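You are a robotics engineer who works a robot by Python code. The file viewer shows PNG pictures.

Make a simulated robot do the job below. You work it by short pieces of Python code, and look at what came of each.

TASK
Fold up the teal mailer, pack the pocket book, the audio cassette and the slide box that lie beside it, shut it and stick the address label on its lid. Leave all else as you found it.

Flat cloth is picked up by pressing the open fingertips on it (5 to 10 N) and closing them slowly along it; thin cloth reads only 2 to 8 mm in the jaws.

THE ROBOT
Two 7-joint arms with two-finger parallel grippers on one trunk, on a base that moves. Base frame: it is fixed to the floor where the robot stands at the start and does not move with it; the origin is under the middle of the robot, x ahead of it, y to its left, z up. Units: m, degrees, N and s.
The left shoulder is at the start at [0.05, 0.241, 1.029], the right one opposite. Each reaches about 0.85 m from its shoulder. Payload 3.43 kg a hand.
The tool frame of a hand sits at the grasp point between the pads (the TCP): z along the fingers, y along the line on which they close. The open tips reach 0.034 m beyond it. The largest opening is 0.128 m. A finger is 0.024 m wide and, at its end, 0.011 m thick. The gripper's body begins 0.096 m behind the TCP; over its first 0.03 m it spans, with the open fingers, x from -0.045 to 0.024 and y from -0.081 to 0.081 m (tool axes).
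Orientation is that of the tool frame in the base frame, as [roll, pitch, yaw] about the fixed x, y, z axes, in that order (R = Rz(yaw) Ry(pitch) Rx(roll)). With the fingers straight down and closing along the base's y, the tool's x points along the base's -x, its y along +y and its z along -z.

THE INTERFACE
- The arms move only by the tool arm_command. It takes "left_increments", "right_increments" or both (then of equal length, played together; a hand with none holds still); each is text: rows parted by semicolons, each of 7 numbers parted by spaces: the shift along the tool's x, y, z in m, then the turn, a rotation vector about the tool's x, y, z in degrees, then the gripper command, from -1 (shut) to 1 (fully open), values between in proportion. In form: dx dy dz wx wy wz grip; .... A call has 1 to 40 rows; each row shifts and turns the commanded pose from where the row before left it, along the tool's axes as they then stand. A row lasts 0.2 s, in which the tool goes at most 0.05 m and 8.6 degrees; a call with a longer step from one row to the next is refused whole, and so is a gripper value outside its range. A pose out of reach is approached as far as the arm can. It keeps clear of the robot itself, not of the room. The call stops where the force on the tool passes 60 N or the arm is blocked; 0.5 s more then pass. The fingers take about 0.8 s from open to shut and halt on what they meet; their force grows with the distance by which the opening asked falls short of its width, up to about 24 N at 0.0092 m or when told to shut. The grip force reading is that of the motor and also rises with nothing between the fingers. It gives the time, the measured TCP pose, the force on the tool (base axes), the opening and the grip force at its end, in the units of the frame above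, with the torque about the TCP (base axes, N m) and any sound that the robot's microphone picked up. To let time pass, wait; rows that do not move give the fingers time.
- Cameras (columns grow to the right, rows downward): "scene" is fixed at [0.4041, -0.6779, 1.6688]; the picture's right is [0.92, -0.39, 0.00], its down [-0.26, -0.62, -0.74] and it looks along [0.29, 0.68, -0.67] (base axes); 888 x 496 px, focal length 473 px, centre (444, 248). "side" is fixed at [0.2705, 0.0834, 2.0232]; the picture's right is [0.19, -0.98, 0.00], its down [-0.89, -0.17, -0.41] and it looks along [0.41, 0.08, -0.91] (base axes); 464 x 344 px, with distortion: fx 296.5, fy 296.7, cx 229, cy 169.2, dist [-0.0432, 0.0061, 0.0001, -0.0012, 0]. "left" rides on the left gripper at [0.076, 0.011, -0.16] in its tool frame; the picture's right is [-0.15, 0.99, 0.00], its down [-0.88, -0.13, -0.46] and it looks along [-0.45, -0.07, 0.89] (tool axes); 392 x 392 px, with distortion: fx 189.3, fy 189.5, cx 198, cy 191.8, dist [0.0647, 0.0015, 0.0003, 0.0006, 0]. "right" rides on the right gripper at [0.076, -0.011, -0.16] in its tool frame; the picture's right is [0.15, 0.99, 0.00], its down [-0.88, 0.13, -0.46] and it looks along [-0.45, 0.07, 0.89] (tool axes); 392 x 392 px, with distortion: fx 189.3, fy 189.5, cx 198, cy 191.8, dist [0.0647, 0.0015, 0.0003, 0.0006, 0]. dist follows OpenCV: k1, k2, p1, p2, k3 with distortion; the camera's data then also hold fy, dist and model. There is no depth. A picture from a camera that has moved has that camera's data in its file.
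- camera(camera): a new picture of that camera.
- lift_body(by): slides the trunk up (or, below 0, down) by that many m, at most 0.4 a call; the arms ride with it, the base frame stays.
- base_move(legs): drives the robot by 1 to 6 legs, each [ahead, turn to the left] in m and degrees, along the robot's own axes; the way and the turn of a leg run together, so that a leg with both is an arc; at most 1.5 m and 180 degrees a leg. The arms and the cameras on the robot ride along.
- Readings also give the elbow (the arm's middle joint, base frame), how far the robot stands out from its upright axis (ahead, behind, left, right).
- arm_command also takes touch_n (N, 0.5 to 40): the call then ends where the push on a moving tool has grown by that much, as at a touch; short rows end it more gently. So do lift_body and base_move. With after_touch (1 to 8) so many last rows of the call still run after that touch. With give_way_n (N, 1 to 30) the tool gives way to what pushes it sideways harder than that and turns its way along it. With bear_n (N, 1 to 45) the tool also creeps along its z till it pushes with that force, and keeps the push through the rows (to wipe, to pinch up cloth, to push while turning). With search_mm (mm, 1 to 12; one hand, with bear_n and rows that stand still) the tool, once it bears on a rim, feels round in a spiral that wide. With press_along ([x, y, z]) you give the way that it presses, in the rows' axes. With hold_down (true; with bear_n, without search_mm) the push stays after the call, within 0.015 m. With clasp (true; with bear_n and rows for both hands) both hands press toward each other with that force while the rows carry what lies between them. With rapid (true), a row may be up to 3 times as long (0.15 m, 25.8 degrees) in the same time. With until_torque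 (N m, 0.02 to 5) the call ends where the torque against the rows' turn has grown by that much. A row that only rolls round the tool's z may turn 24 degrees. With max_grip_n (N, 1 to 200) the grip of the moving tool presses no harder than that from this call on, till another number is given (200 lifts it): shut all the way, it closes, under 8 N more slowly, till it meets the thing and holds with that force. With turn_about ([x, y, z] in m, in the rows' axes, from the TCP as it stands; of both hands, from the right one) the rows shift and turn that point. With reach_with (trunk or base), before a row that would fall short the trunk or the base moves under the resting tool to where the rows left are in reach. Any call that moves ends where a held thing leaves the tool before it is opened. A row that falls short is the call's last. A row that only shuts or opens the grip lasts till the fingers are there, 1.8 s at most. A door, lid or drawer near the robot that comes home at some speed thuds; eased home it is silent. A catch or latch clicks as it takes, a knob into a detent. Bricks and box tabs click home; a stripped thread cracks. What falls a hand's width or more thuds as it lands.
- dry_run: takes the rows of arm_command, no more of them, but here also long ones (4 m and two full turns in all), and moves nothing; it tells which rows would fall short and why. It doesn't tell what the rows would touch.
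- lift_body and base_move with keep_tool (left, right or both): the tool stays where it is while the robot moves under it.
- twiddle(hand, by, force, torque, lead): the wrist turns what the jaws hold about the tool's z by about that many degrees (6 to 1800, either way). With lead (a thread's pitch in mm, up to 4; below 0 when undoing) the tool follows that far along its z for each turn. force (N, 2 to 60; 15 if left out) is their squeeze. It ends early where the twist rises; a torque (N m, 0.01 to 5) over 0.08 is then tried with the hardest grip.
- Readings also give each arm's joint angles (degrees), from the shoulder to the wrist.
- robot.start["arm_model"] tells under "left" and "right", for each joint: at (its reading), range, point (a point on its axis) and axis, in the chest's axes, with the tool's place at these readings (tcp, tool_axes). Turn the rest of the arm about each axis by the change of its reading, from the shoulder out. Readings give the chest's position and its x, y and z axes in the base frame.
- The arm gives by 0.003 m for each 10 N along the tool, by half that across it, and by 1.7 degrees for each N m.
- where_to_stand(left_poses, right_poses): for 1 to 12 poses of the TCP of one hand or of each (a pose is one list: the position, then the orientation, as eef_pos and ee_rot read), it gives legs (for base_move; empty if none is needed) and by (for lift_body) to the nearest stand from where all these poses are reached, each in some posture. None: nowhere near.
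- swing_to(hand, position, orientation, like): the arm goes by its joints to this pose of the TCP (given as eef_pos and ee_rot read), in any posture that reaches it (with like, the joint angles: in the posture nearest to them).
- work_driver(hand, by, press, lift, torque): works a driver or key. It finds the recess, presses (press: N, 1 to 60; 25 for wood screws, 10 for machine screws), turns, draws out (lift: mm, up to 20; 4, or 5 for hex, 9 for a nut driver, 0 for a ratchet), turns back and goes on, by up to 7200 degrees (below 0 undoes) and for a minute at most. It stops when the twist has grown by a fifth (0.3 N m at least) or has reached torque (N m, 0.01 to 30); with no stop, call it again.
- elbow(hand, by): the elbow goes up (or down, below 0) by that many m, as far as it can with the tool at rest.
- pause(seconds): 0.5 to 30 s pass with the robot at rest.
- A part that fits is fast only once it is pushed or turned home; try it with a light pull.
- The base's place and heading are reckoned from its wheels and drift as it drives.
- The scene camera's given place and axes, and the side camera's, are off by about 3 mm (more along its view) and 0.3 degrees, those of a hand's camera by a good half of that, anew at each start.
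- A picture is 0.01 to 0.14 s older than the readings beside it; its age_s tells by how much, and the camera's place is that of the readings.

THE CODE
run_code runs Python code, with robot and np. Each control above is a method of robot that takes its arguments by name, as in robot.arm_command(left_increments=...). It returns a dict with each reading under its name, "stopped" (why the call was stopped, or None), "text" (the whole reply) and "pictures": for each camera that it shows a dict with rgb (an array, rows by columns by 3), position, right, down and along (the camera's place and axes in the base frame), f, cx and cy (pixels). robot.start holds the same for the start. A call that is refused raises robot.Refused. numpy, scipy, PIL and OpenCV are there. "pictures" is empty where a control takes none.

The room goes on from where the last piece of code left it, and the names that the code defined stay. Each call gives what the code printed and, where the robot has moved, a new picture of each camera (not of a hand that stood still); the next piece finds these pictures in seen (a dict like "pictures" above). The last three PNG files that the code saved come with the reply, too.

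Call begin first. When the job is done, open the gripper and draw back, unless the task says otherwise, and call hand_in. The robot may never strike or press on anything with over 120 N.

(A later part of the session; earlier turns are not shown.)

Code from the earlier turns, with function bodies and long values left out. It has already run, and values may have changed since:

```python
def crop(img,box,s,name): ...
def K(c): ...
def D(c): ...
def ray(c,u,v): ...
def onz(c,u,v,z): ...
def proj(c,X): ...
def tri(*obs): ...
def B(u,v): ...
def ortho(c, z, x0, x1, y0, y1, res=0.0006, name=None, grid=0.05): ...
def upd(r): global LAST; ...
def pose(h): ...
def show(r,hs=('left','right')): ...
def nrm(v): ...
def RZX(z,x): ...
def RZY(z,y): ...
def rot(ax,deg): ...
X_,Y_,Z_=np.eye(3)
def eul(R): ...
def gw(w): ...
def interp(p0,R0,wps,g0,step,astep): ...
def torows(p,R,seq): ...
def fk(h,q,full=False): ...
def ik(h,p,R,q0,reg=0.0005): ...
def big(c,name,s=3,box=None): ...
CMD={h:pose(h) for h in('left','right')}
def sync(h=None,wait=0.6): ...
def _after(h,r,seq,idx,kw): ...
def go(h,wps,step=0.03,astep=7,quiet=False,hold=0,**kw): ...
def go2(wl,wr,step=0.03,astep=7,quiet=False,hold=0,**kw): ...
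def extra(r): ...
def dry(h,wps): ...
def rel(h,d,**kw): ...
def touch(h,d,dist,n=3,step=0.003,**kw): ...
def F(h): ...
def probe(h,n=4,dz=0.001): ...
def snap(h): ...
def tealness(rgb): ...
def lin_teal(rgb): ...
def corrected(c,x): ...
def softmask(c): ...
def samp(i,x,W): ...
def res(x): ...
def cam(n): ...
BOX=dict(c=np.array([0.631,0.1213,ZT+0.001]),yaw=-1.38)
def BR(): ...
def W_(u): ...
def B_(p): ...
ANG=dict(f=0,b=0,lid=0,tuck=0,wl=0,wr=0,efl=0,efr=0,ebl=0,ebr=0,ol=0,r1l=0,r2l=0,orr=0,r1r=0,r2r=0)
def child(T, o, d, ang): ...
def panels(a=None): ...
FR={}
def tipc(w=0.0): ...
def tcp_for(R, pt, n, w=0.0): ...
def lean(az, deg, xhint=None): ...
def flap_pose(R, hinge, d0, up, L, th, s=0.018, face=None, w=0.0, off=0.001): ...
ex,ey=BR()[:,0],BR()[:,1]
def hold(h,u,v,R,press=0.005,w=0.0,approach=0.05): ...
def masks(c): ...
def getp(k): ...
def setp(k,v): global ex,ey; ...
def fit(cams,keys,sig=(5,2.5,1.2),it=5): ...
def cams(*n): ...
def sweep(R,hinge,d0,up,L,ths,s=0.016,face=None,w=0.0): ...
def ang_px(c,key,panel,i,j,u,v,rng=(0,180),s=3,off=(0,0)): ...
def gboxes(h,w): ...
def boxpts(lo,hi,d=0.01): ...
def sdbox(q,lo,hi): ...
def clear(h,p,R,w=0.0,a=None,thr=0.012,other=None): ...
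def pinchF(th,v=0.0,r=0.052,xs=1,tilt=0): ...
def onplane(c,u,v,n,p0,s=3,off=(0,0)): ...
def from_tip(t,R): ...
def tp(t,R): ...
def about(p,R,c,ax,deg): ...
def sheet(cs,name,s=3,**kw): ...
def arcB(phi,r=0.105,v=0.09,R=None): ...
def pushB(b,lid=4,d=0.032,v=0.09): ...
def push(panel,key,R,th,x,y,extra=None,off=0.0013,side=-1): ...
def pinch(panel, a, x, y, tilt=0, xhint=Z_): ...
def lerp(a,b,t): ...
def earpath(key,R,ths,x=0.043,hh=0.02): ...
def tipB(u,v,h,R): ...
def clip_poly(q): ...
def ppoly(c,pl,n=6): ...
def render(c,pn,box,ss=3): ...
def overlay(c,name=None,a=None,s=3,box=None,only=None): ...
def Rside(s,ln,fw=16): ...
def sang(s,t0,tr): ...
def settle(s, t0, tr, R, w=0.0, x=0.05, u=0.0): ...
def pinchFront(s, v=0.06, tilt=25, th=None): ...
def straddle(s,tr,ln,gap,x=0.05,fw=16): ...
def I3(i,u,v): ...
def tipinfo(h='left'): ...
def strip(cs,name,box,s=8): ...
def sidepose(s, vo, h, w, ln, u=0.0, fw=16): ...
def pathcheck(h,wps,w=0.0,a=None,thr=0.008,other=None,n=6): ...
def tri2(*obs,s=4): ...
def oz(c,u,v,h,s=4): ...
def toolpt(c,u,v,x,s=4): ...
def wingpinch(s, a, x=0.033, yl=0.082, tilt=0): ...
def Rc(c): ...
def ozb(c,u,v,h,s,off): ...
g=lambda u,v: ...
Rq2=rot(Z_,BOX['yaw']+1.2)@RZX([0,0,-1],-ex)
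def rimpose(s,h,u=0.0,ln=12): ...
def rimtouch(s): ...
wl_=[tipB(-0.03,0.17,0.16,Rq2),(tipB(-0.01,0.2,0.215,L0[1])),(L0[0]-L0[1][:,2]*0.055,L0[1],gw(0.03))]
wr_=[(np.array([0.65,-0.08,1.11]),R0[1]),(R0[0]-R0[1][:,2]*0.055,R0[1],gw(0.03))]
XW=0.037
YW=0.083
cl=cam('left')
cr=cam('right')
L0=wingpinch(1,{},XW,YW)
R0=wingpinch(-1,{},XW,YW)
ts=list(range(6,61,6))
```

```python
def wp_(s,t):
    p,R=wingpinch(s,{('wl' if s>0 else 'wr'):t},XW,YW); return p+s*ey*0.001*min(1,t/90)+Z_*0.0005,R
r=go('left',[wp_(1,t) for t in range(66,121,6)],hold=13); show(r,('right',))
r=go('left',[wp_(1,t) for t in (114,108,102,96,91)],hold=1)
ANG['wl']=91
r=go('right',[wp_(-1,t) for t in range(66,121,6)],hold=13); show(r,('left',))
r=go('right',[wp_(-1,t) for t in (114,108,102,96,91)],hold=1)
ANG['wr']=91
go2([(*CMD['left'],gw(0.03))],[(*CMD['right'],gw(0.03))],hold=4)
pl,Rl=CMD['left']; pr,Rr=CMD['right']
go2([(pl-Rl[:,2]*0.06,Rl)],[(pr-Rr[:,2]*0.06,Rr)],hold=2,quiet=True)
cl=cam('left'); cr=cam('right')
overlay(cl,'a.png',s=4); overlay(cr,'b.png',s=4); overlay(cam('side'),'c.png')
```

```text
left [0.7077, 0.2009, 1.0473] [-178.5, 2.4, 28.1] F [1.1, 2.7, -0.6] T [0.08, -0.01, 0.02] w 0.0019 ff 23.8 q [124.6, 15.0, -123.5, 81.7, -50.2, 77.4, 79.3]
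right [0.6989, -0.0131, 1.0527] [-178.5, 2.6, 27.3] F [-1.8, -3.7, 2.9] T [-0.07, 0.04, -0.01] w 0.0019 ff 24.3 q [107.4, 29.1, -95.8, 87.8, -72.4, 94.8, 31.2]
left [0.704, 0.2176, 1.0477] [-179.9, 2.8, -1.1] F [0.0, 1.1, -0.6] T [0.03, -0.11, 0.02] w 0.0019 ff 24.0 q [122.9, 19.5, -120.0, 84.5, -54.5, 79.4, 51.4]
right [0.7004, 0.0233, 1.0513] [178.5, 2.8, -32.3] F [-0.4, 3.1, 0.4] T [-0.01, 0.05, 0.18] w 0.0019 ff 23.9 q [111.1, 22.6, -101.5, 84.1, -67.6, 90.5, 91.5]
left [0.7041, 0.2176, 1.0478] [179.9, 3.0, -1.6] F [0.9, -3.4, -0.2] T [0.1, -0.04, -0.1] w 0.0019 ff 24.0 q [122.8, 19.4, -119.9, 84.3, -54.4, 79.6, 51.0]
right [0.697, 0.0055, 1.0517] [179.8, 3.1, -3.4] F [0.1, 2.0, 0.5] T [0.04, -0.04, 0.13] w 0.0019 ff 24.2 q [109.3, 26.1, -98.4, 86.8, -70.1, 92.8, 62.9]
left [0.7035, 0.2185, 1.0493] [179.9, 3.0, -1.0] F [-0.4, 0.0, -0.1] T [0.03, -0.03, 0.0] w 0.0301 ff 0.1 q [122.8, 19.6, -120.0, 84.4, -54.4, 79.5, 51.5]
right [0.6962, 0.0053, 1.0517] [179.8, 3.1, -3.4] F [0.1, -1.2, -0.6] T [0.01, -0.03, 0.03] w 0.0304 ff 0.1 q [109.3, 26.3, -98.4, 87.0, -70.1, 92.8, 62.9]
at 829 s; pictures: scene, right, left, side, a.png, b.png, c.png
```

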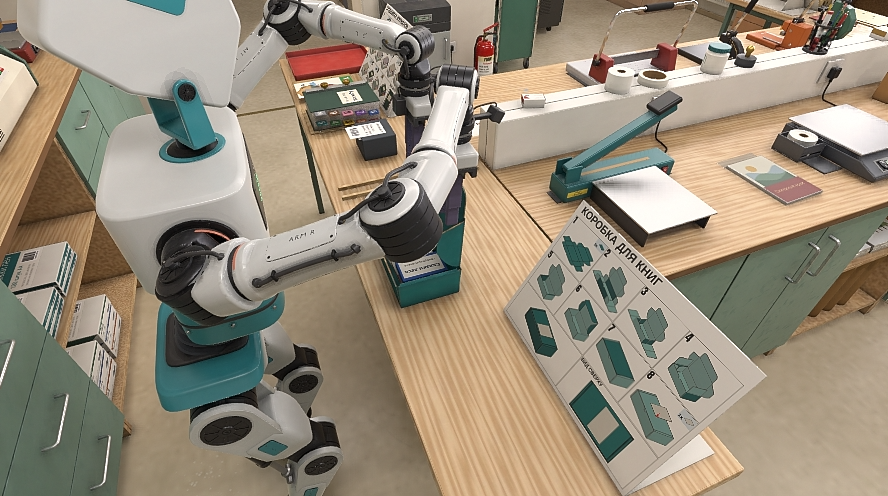

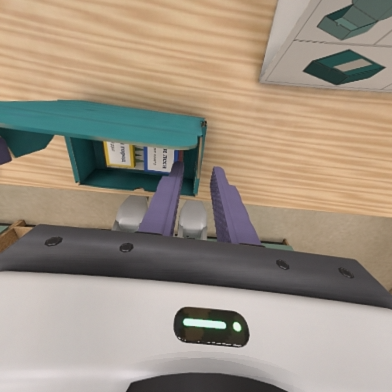

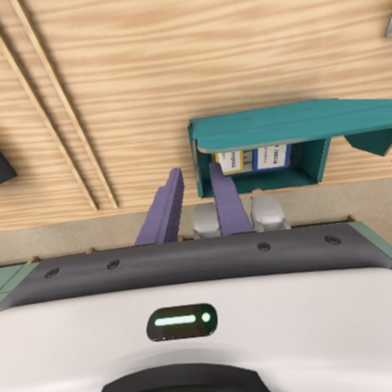

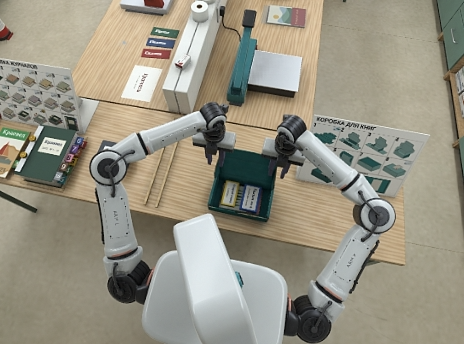

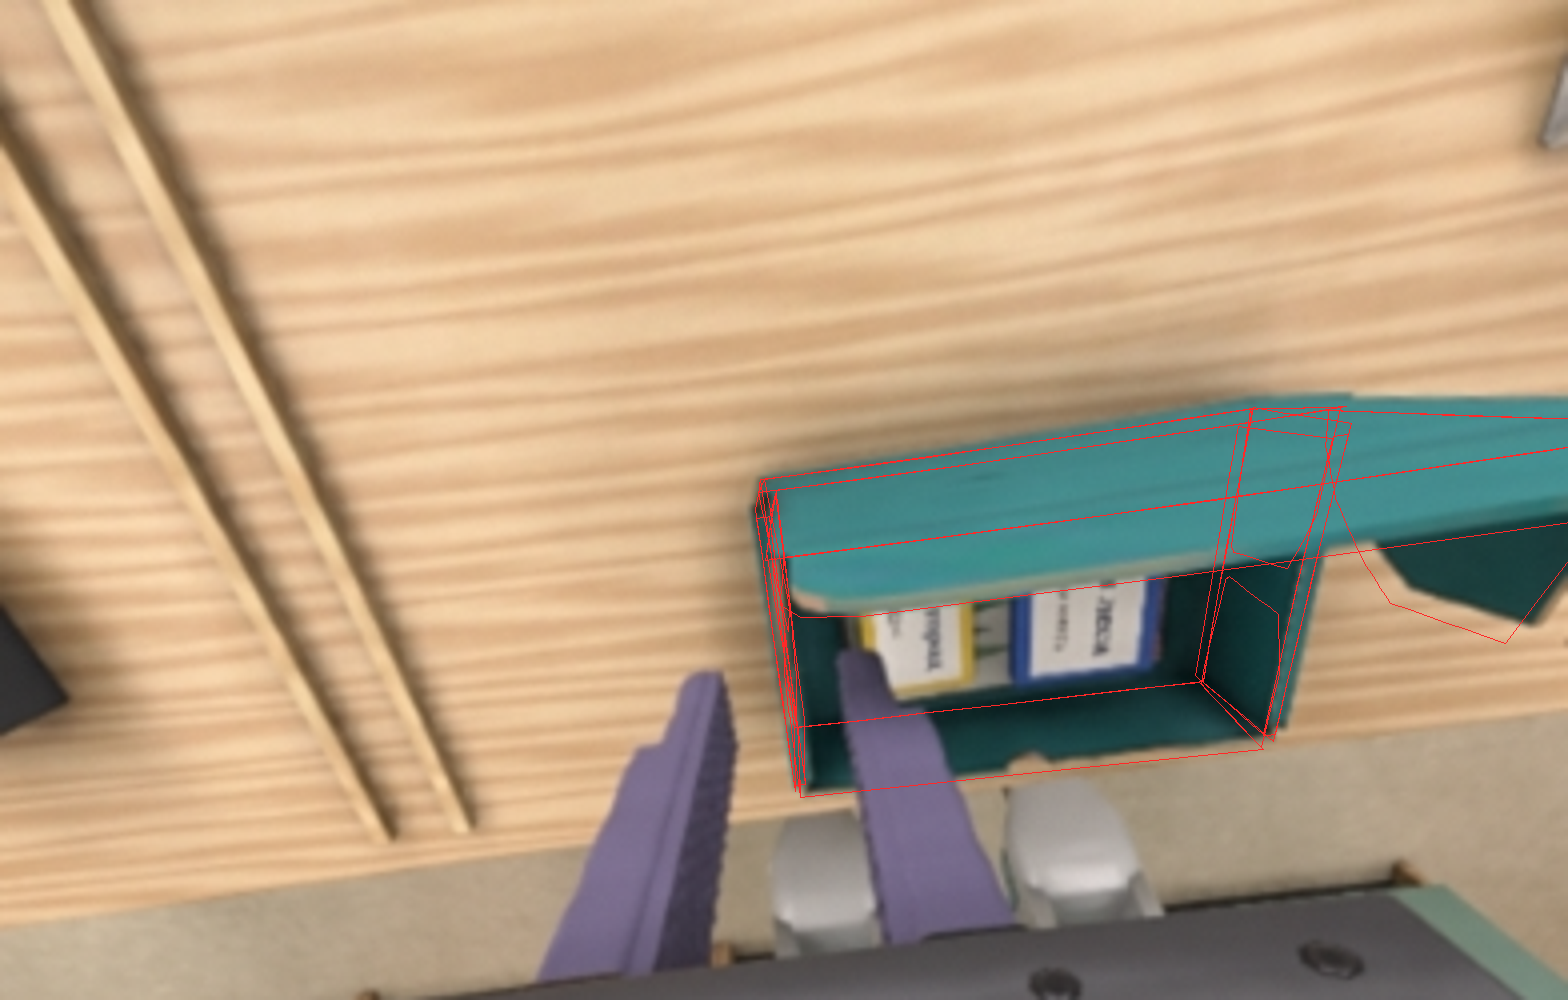

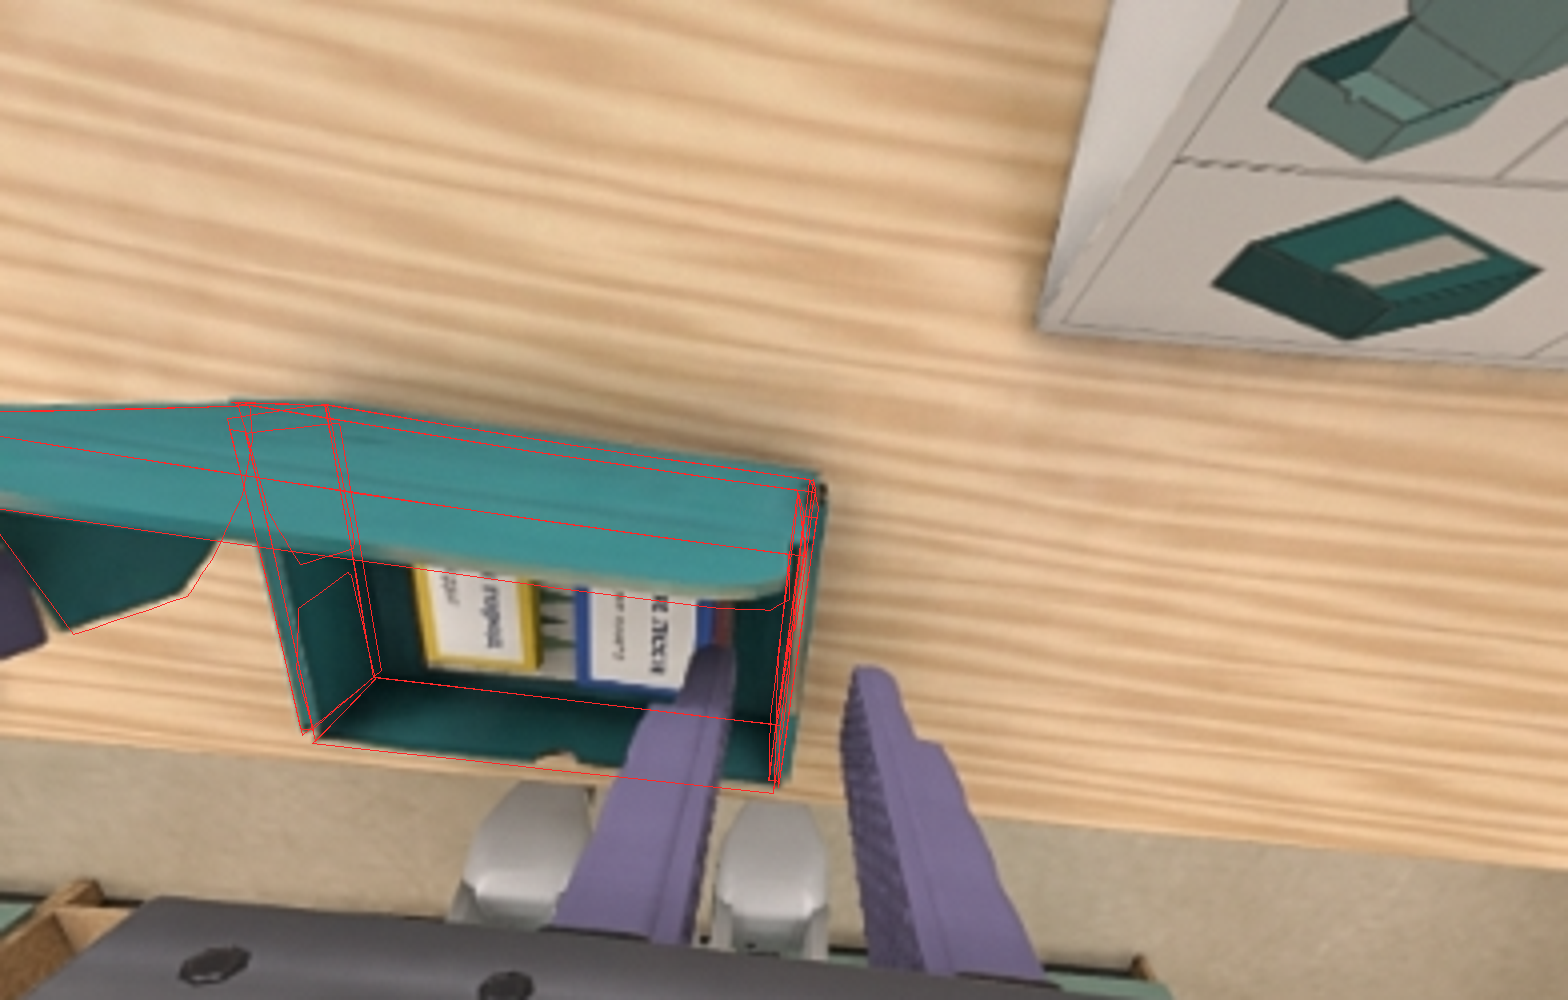

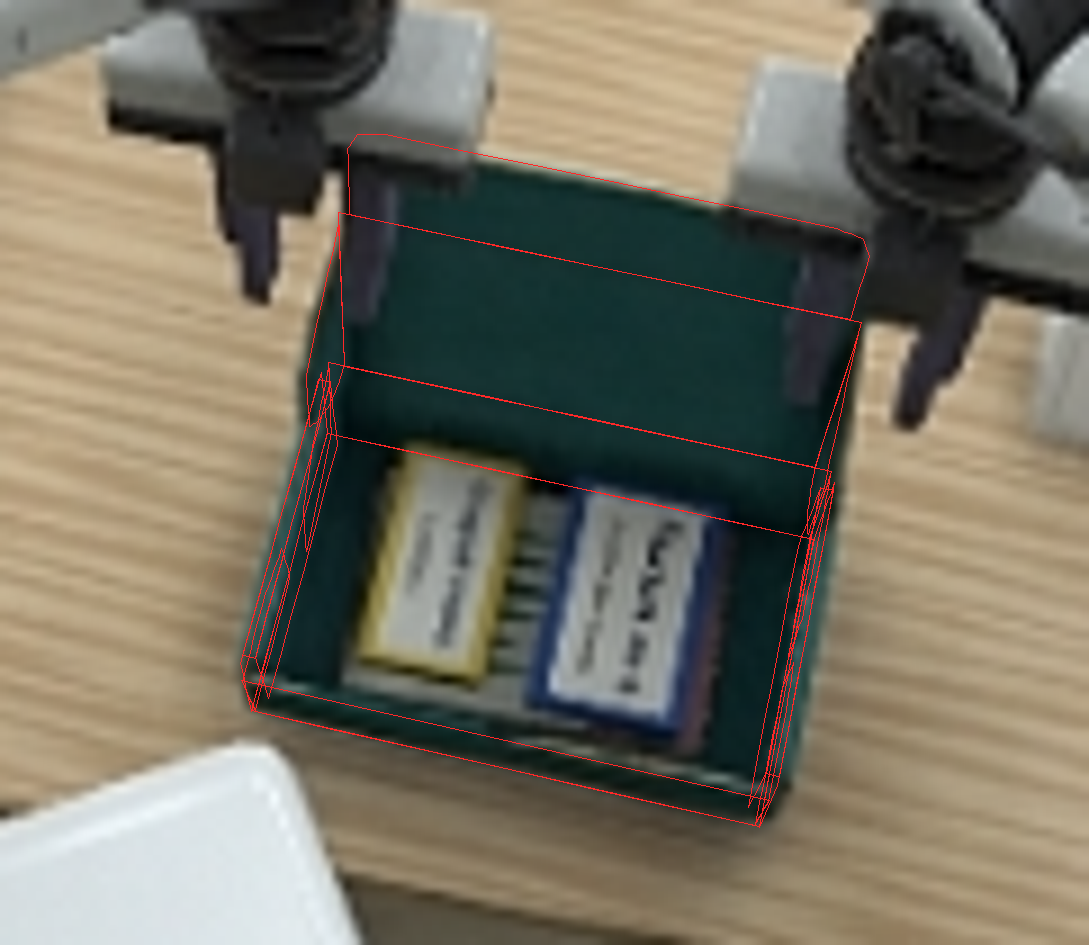

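```python
fit([cl,cr,cam('side'),cam('scene')],['x','y','yaw','f','b','lid','tuck','wl','wr'])
overlay(cl,'a.png',s=7,box=(170,80,392,220)); overlay(cr,'b.png',s=7,box=(0,80,222,220))
```

```text
fit {'x': (656.6, 0.2), 'y': (112.4, 0.2), 'yaw': (-1.6, 0.1), 'f': (87.5, 0.4), 'b': (85.4, 0.2), 'lid': (1.1, 0.3), 'tuck': (1.4, 0.4), 'wl': (86.3, 0.6), 'wr': (85.2, 0.6)} res 3232
at 829 s; pictures: a.png, b.png
```

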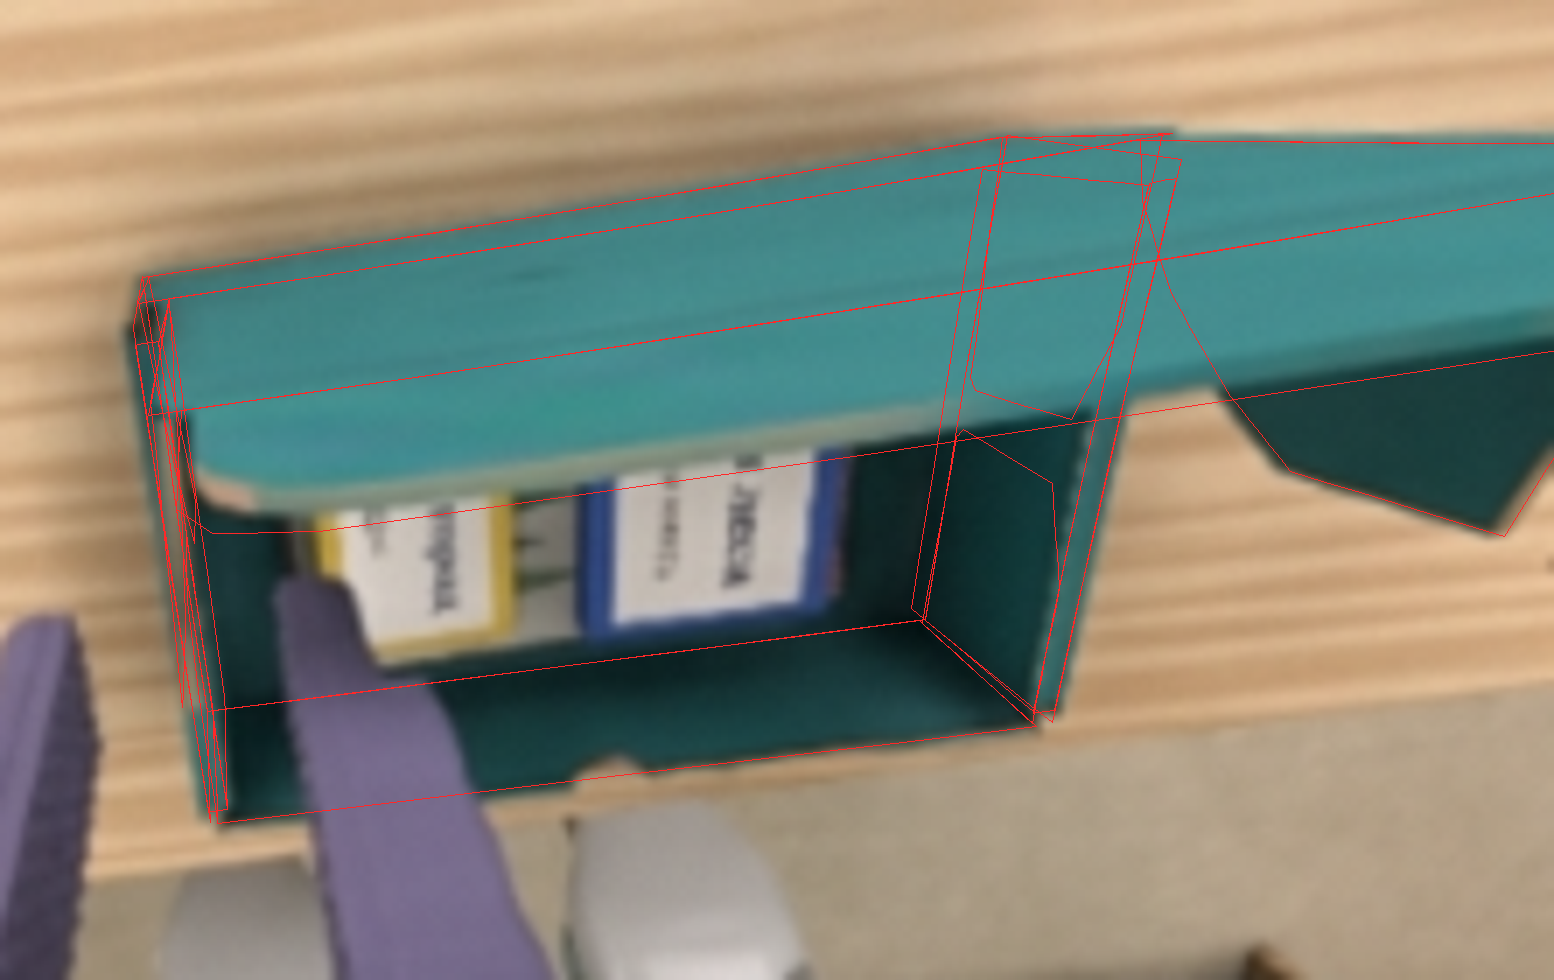

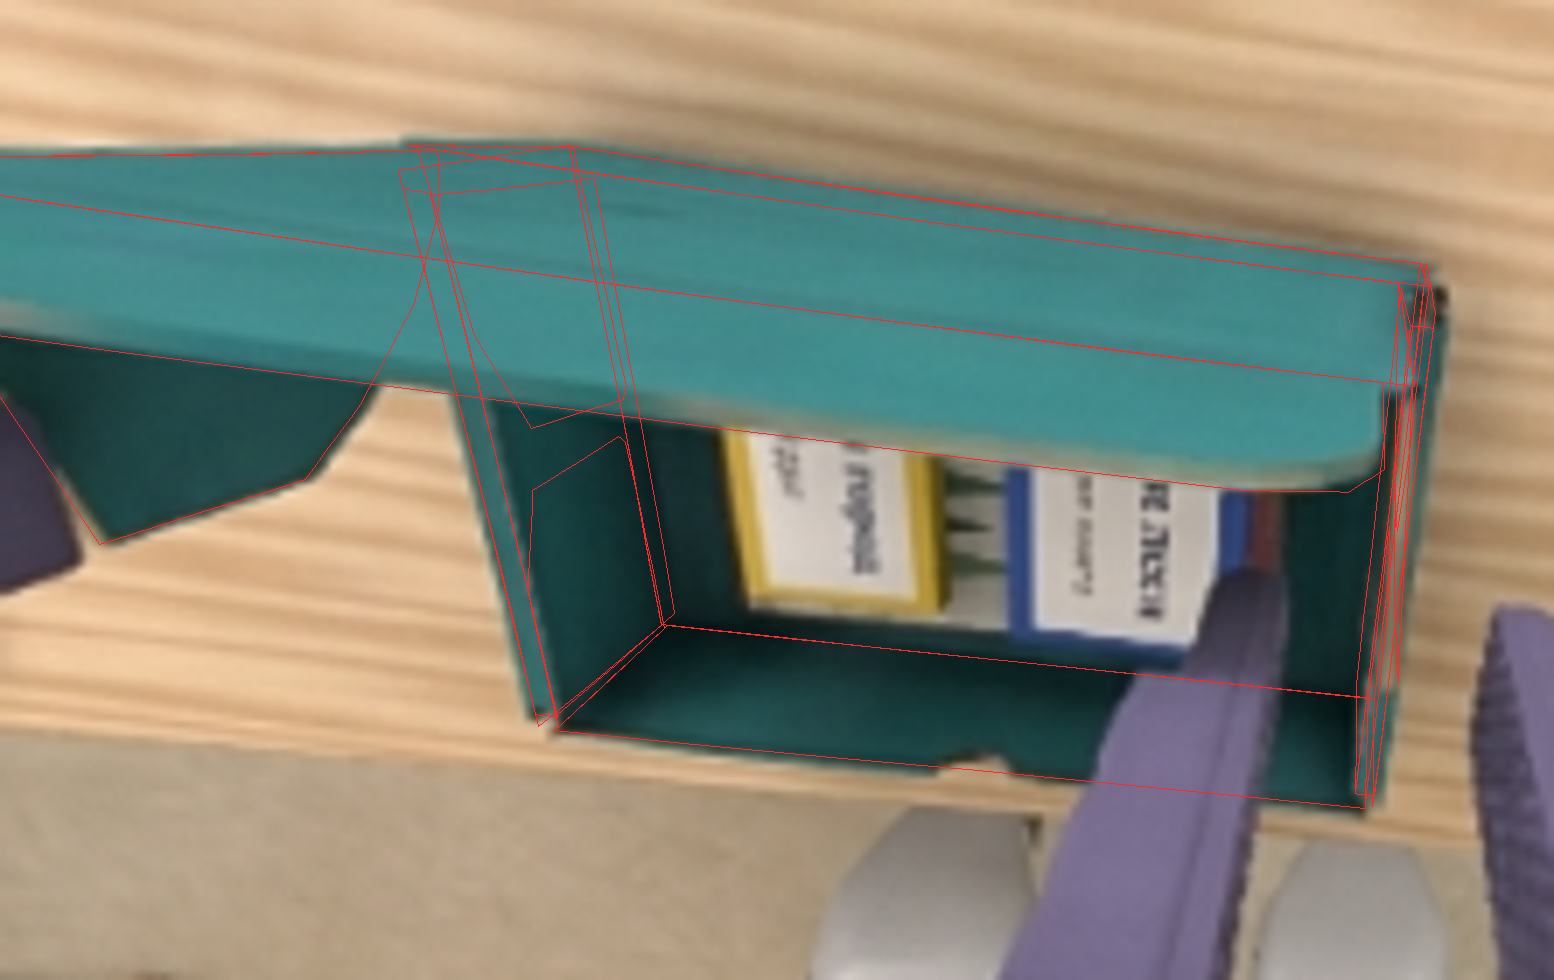

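```python
sync(wait=0.3)
ANG.update(wl=86,wr=85.5)
def wp_(s,t):
    p,R=wingpinch(s,{('wl' if s>0 else 'wr'):t},XW,YW); return p,R
L0=wp_(1,87); R0=wp_(-1,87)
go2([(L0[0]-L0[1][:,2]*0.05,L0[1])],[(R0[0]-R0[1][:,2]*0.05,R0[1])],hold=1,quiet=True)
go2([L0],[R0],step=0.01,hold=2,quiet=True)
go2([(*L0,gw(0.008))],[(*R0,gw(0.008))],hold=2,quiet=True)
go2([(*L0,-1)],[(*R0,-1)],hold=3)
r=go('left',[wp_(1,t) for t in (93,99,105,111,117,121,124)],hold=16)
r=go('left',[wp_(1,t) for t in (118,112,106,100,95,92)],hold=1,quiet=True)
r=go('right',[wp_(-1,t) for t in (93,99,105,111,117,121,124.5)],hold=16)
r=go('right',[wp_(-1,t) for t in (118,112,106,100,95,92)],hold=1,quiet=True)
ANG.update(wl=92,wr=92)
go2([(*CMD['left'],gw(0.03))],[(*CMD['right'],gw(0.03))],hold=4,quiet=True)
pl,Rl=CMD['left']; pr,Rr=CMD['right']
go2([(pl-Rl[:,2]*0.06,Rl)],[(pr-Rr[:,2]*0.06,Rr)],hold=2,quiet=True)
cl=cam('left'); cr=cam('right')
fit([cl,cr,cam('side'),cam('scene')],['x','y','yaw','f','b','lid','tuck','wl','wr'])
overlay(cl,'a.png',s=7,box=(170,80,392,220)); overlay(cr,'b.png',s=7,box=(0,80,222,220))
```

```text
Traceback (most recent call last):
  File "code135", line 1, in <module>
    sync(wait=0.3)
    ~~~~^^^^^^^^^^
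  File "code11", line 4, in sync
    if wait: upd(robot.pause(seconds=wait))
                 ~~~~~~~~~~~^^^^^^^^^^^^^^
Refused: 0.3 is not a number from 0.5 to 30
at 829 s; pictures: none, as the robot has not moved
```

```python
sync(wait=0.5)
ANG.update(wl=86,wr=85.5)
def wp_(s,t):
    p,R=wingpinch(s,{('wl' if s>0 else 'wr'):t},XW,YW); return p,R
L0=wp_(1,87); R0=wp_(-1,87)
go2([(L0[0]-L0[1][:,2]*0.05,L0[1])],[(R0[0]-R0[1][:,2]*0.05,R0[1])],hold=1,quiet=True)
go2([L0],[R0],step=0.01,hold=2,quiet=True)
go2([(*L0,gw(0.008))],[(*R0,gw(0.008))],hold=2,quiet=True)
go2([(*L0,-1)],[(*R0,-1)],hold=3)
r=go('left',[wp_(1,t) for t in (93,99,105,111,117,121,124)],hold=16)
r=go('left',[wp_(1,t) for t in (118,112,106,100,95,92)],hold=1,quiet=True)
r=go('right',[wp_(-1,t) for t in (93,99,105,111,117,121,124.5)],hold=16)
r=go('right',[wp_(-1,t) for t in (118,112,106,100,95,92)],hold=1,quiet=True)
ANG.update(wl=92,wr=92)
go2([(*CMD['left'],gw(0.03))],[(*CMD['right'],gw(0.03))],hold=4,quiet=True)
pl,Rl=CMD['left']; pr,Rr=CMD['right']
go2([(pl-Rl[:,2]*0.06,Rl)],[(pr-Rr[:,2]*0.06,Rr)],hold=2,quiet=True)
cl=cam('left'); cr=cam('right')
fit([cl,cr,cam('side'),cam('scene')],['x','y','yaw','f','b','lid','tuck','wl','wr'])
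overlay(cl,'a.png',s=7,box=(170,80,392,220)); overlay(cr,'b.png',s=7,box=(0,80,222,220))
```

```text
left [0.7034, 0.2186, 1.0481] [179.9, 3.5, -4.5] F [-0.4, 4.2, -0.2] T [-0.06, -0.06, 0.12] w 0.0021 ff 24.4 q [122.4, 19.4, -119.6, 83.7, -54.3, 80.6, 47.9]
right [0.6975, 0.0022, 1.0478] [-179.8, 3.4, 1.1] F [0.4, -4.3, 0.2] T [-0.09, 0.04, -0.17] w 0.0023 ff 23.8 q [108.0, 26.6, -97.3, 86.7, -71.0, 93.5, 58.4]
left [0.7106, 0.1969, 1.0479] [-177.8, 3.0, 32.3] F [0.0, 3.6, -0.4] T [0.01, -0.01, 0.07] w 0.0021 ff 24.7 q [124.2, 13.5, -123.8, 79.4, -48.8, 78.5, 82.5]
right [0.7049, 0.0258, 1.0487] [178.1, 2.9, -36.2] F [0.0, -4.4, 1.2] T [0.01, -0.03, -0.04] w 0.0023 ff 24.0 q [110.5, 21.7, -101.5, 82.5, -67.7, 90.7, 94.9]
fit {'x': (657.1, 0.2), 'y': (113.8, 0.2), 'yaw': (-1.7, 0.1), 'f': (87.6, 0.4), 'b': (85.5, 0.2), 'lid': (0.9, 0.3), 'tuck': (1.7, 0.5), 'wl': (92.5, 0.6), 'wr': (90.7, 0.6)} res 3148
at 849 s; pictures: scene, right, left, side, a.png, b.png
```

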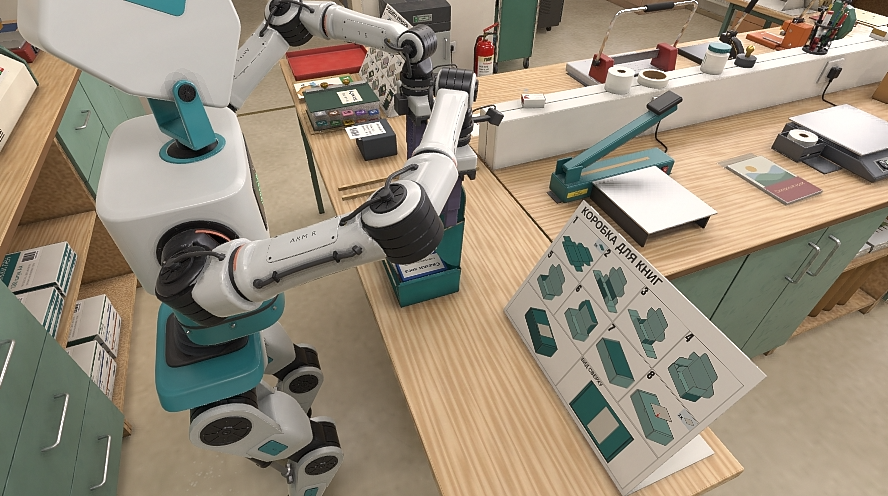

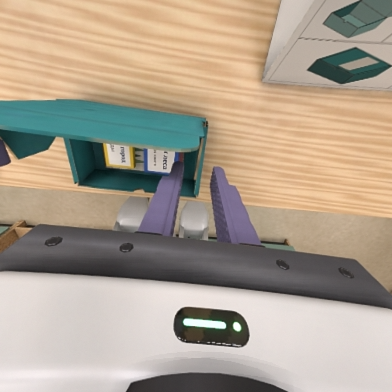

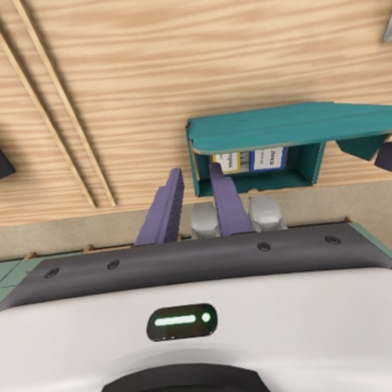

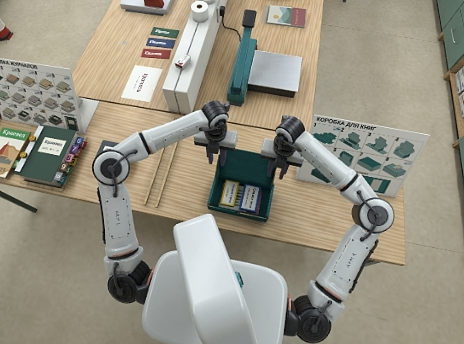

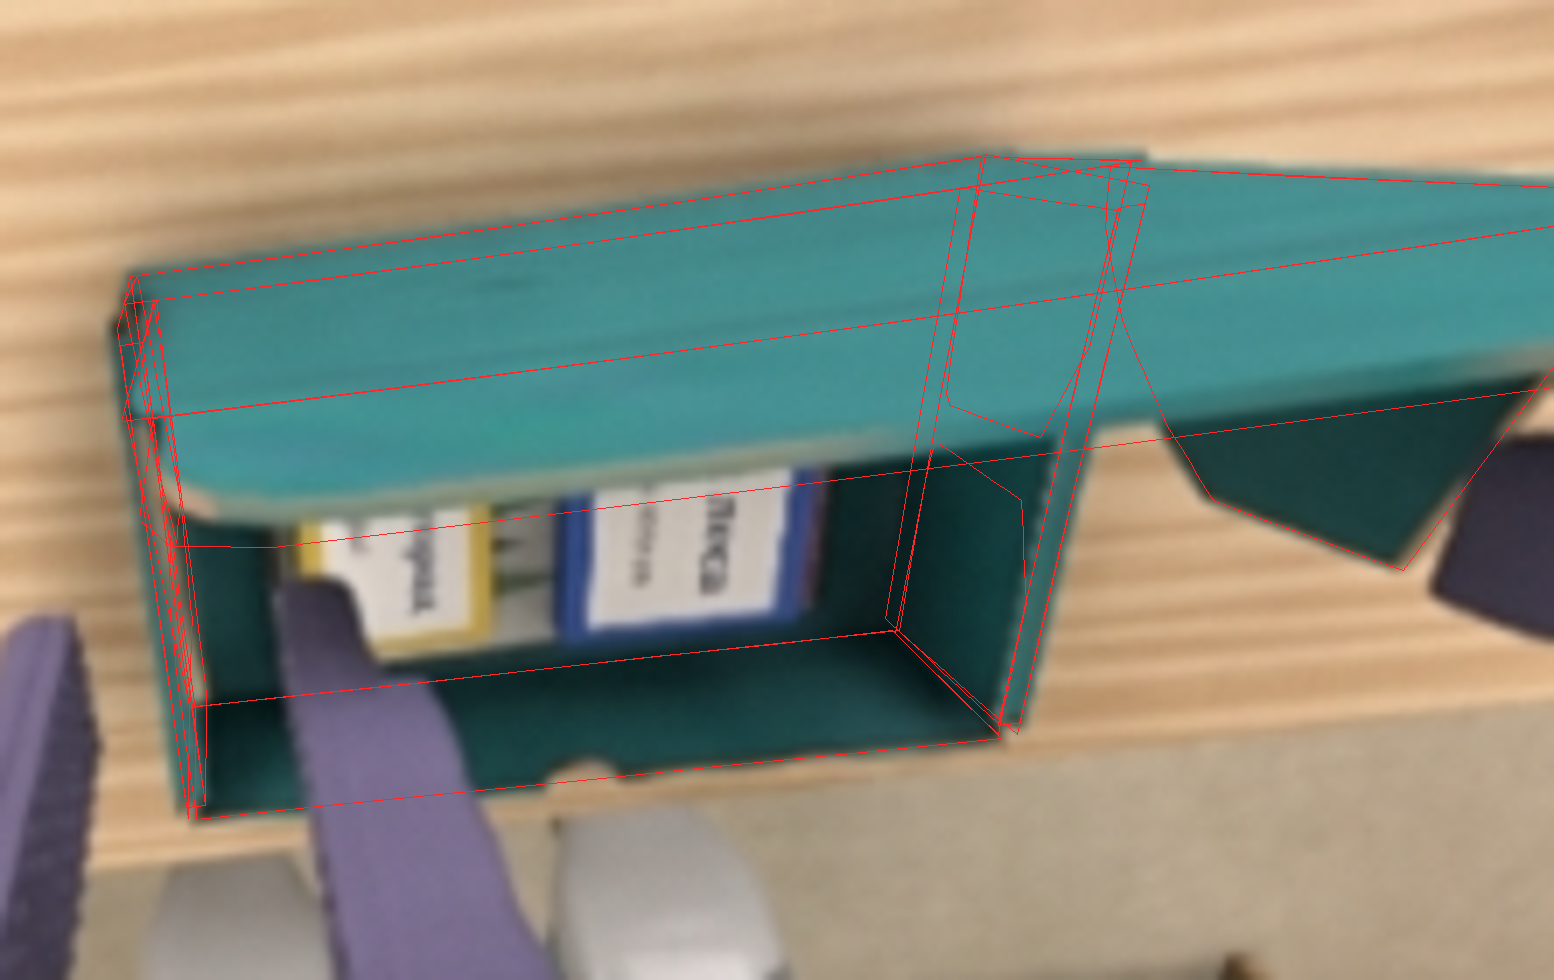

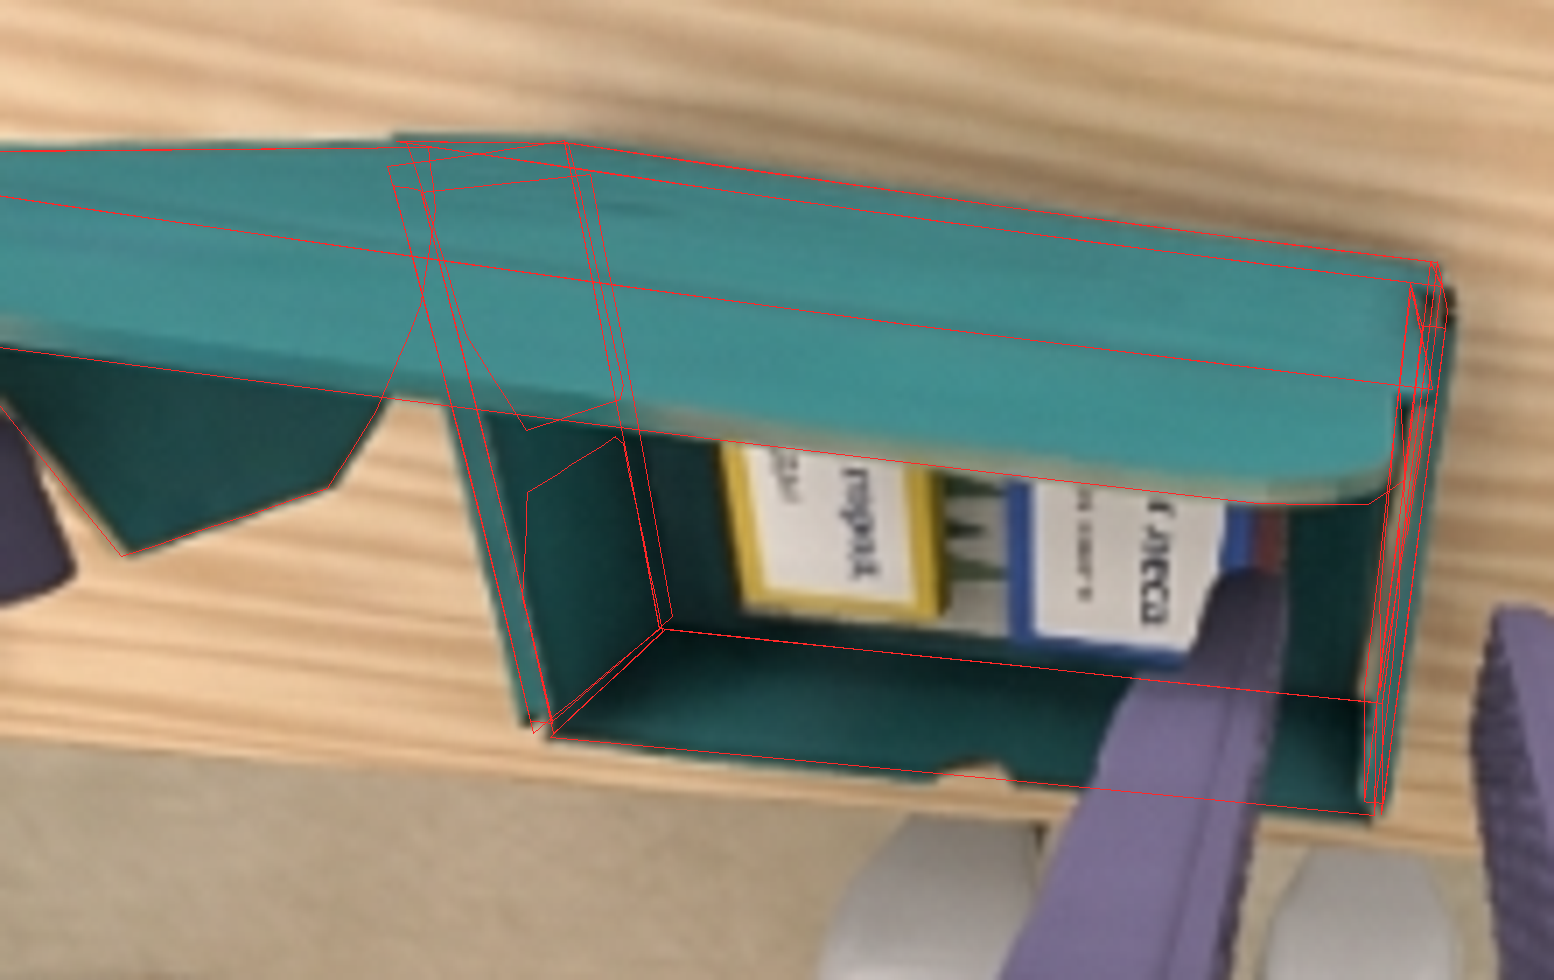

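```python
sync(wait=0.5)
ANG.update(tuck=0,f=85.5); BOX['c'][0]=0.656
def pinchF(s,v,h,tilt,th=None):
    panels(dict(f=th or ANG['f'])); Rl,tl=FR['f']; d=Rl[:,0]; e=BR()[:,1]; z=-(d*np.cos(np.radians(tilt))+s*e*np.sin(np.radians(tilt)))
    return tp(tl+d*h+s*e*v,RZX(z,-s*e))
PF=pinchF(-1,0.055,0.037,30)
def tk(th,lid,b=None,tilt=30,x=0.028,v=0.02):
    a=dict(tuck=th,lid=lid,b=b or ANG['b']); panels(a); Rl,tl=FR['tuck']; d=Rl[:,0]; e=BR()[:,1]
    z=-(d*np.cos(np.radians(tilt))+e*np.sin(np.radians(tilt)))
    return tp(tl+d*x+e*v,RZX(z,-e))
pr,Rr=CMD['right']; pl,Rl=CMD['left']
wr_=[(pr+[-0.06,-0.07,0.0],rot(Z_,30)@Rr),(PF[0]-PF[1][:,2]*0.09+[0,0,0.02],PF[1],gw(0.02)),(PF[0]-PF[1][:,2]*0.055,PF[1])]
T0=tk(0,ANG['lid'])
wl_=[(pl+[0,0.03,0.05],Rl),(T0[0]-T0[1][:,2]*0.06,T0[1],gw(0.03))]
print(pathcheck('right',wr_+[PF],0.02,thr=0.012),pathcheck('left',wl_,0.03,thr=0.012))
path=[(t,ANG['lid']-(ANG['lid']+29)*np.clip((t-40)/85,0,1),ANG['b']-(ANG['b']-83)*np.clip((t-20)/60,0,1)) for t in range(5,126,5)]
for t,l,b in path[::4]: print(t,round(l),clear('left',*tk(t,l,b),0.003,dict(tuck=t,lid=l,b=b),0.025,other=(*PF,0.003)),clear('right',*PF,0.003,dict(tuck=t,lid=l,b=b),0.012))
dry('right',wr_+[PF]); dry('left',wl_+[T0]+[tk(*q) for q in path[::2]]+[tk(92,-2)])
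```

```text
{'f/tip1': 10.0} {'tuck/tip-1': 4.0}
5 1 ['lid/tip1:22', 'tuck/tip-1:1'] ['f/tip1:1']
25 1 ['lid/tip1:22', 'tuck/tip1:1'] ['f/tip1:1']
45 -1 ['lid/tip1:22', 'tuck/tip1:1'] ['f/tip1:1']
65 -8 ['lid/tip1:22', 'tuck/tip-1:1'] ['f/tip1:1']
85 -15 ['lid/tip1:22', 'tuck/tip1:1'] ['f/tip1:1']
105 -22 ['lid/tip1:18', 'tuck/tip-1:1'] ['f/tip1:1']
125 -29 ['lid/tip1:11', 'tuck/tip1:1'] ['f/tip1:1']
DRY right 7 every row is in reach
DRY left 20 left hand would fall short: row 17, 20 (row 17: joint 5 at its end (1 is at the shoulder); short by 0.009 m and 5.0 degrees; another posture of the arm reaches the last pose; with reach_with the robot looks for a place from which the rows are in reach)
at 850 s; pictures: scene, side
```

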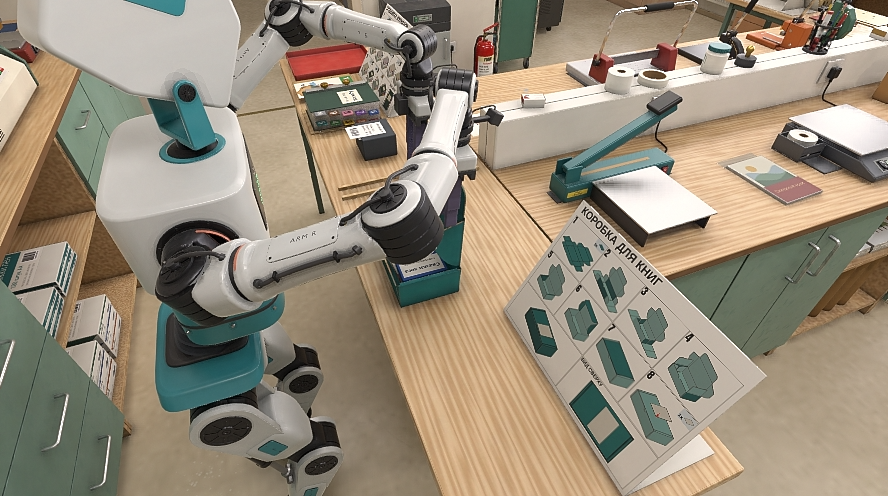

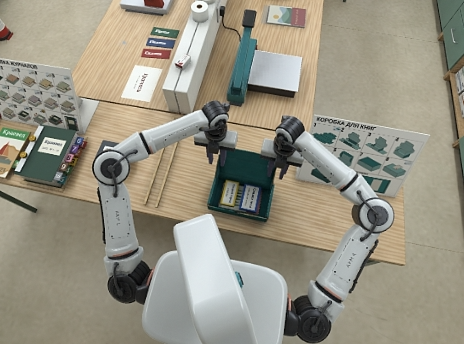

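```python
def sh(wps,dz): return [(w[0]+[0,0,dz],)+tuple(w[1:]) for w in wps]
for tilt,v in[(45,0.0),(55,-0.02),(15,0.03),(30,0.02)]:
    for dz in (0,0.08,0.14):
        T0=tk(0,ANG['lid'],tilt=tilt,v=v)
        w=[(pl+[0,0.03,0.05],Rl),(T0[0]-T0[1][:,2]*0.06,T0[1],gw(0.03)),T0]+[tk(*q,tilt=tilt,v=v) for q in path[::2]]+[tk(92,-2,tilt=tilt,v=v)]
        print(tilt,dz,end=' '); dry('left',w[:1]+sh(w[1:],dz))
```

```text
45 0 DRY left 20 every row is in reach
45 0.08 DRY left 20 every row is in reach
45 0.14 DRY left 20 every row is in reach
55 0 DRY left 21 every row is in reach
55 0.08 DRY left 21 every row is in reach
55 0.14 DRY left 21 every row is in reach
15 0 DRY left 20 left hand would fall short: row 17, 18, 19, 20 (row 17: joint 5 at its end (1 is at the shoulder); short by 0.008 m and 4.0 degrees; another posture of the arm reaches the last pose; with reach_with the robot looks for a place from which the rows are in reach)
15 0.08 DRY left 20 left hand would fall short: row 18, 19, 20 (row 18: joint 5 at its end (1 is at the shoulder); short by 0.005 m and 2.0 degrees; another posture of the arm reaches the last pose; with reach_with the robot looks for a place from which the rows are in reach)
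15 0.14 DRY left 20 left hand would fall short: row 5, 6, 19 (row 5: joint 6 at its end (1 is at the shoulder); short by 0.027 m and 14.0 degrees; another posture of the arm reaches the last pose; with reach_with the robot looks for a place from which the rows are in reach)
30 0 DRY left 20 left hand would fall short: row 17, 20 (row 17: joint 5 at its end (1 is at the shoulder); short by 0.009 m and 5.0 degrees; another posture of the arm reaches the last pose; with reach_with the robot looks for a place from which the rows are in reach)
30 0.08 DRY left 20 left hand would fall short: row 18, 20 (row 18: joint 5 at its end (1 is at the shoulder); short by 0.01 m and 5.0 degrees; another posture of the arm reaches the last pose; with reach_with the robot looks for a place from which the rows are in reach)
30 0.14 DRY left 20 left hand would fall short: row 19 (row 19: joint 5 at its end (1 is at the shoulder); short by 0.01 m and 5.0 degrees; another posture of the arm reaches the last pose; with reach_with the robot looks for a place from which the rows are in reach)
at 850 s; pictures: scene, side
```

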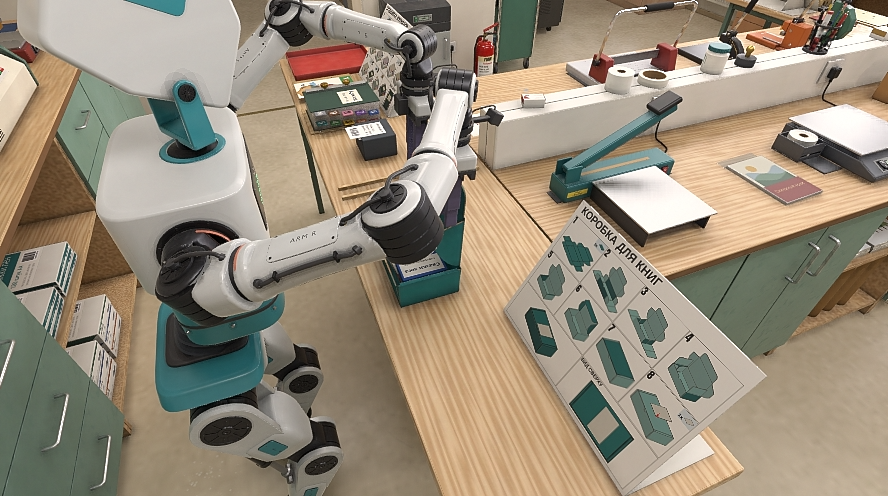

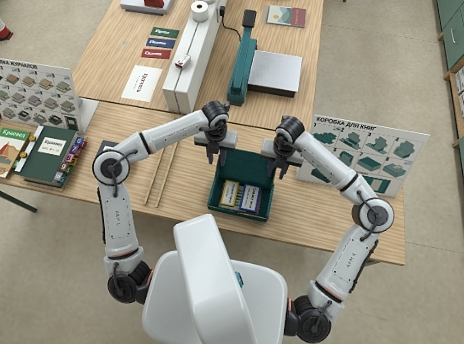

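```python
kw=dict(tilt=45,v=-0.02,x=0.030)
for t,l,b in path[::4]+[(110,-15,83),(92,-2,84)]: print(t,round(l),clear('left',*tk(t,l,b,**kw),0.003,dict(tuck=t,lid=l,b=b),0.025,other=(*PF,0.003)))
T0=tk(0,ANG['lid'],**kw); up=FR['tuck'][0][:,0].copy()
wl_=[(pl+[0,0.03,0.06],Rl),(T0[0]+up*0.07+[0,0.04,0.01],T0[1],gw(0.03)),(T0[0]+up*0.058,T0[1])]
print(pathcheck('left',wl_,0.03,thr=0.012))
dry('left',wl_+[T0]+[tk(*q,**kw) for q in path[::2]]+[tk(92,-2,**kw)])
go('right',wr_,hold=2)
go('left',wl_,hold=3)
sync(wait=0.5)
cl=cam('left'); cr=cam('right')
fit([cl,cr,cam('side'),cam('scene')],['x','y','yaw','f','b','lid','tuck'])
overlay(cl,'a.png',s=4); overlay(cr,'b.png',s=4)
```

```text
5 1 ['lid/tip1:22', 'tuck/tip1:1']
25 1 ['lid/tip1:22', 'tuck/tip1:1']
45 -1 ['lid/tip1:22', 'tuck/tip1:1']
65 -8 ['lid/tip-1:22', 'tuck/tip-1:1']
85 -15 ['lid/tip-1:22', 'tuck/tip-1:1']
105 -22 ['lid/tip1:18', 'tuck/tip-1:1', 'wl/body:11']
125 -29 ['lid/tip1:11', 'tuck/tip-1:1', 'wl/body:-4']
110 -15 ['lid/tip1:16', 'tuck/tip-1:1', 'wl/body:6']
92 -2 ['lid/tip1:21', 'tuck/tip-1:1']
{}
DRY left 21 every row is in reach
right [0.5744, 0.0176, 0.975] [174.9, -30.0, 90.7] F [0.3, -0.5, 0.3] T [0.04, -0.01, 0.02] w 0.0201 ff 0.0 q [89.1, 59.0, -89.7, 131.5, -85.8, 59.9, -18.3]
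left [0.7454, 0.1131, 1.1786] [174.5, -44.9, -87.7] F [-0.4, 0.1, 0.8] T [0.01, 0.03, 0.05] w 0.03 ff 0.1 q [107.0, 25.8, -87.6, 69.8, -44.7, 74.3, -44.5]
fit {'x': (662.1, 0.2), 'y': (113.5, 0.1), 'yaw': (-1.4, 0.1), 'f': (85.0, 0.5), 'b': (90.2, 0.3), 'lid': (-5.3, 0.4), 'tuck': (7.0, 0.4)} res 12545
at 859 s; pictures: scene, right, left, side, a.png, b.png
```

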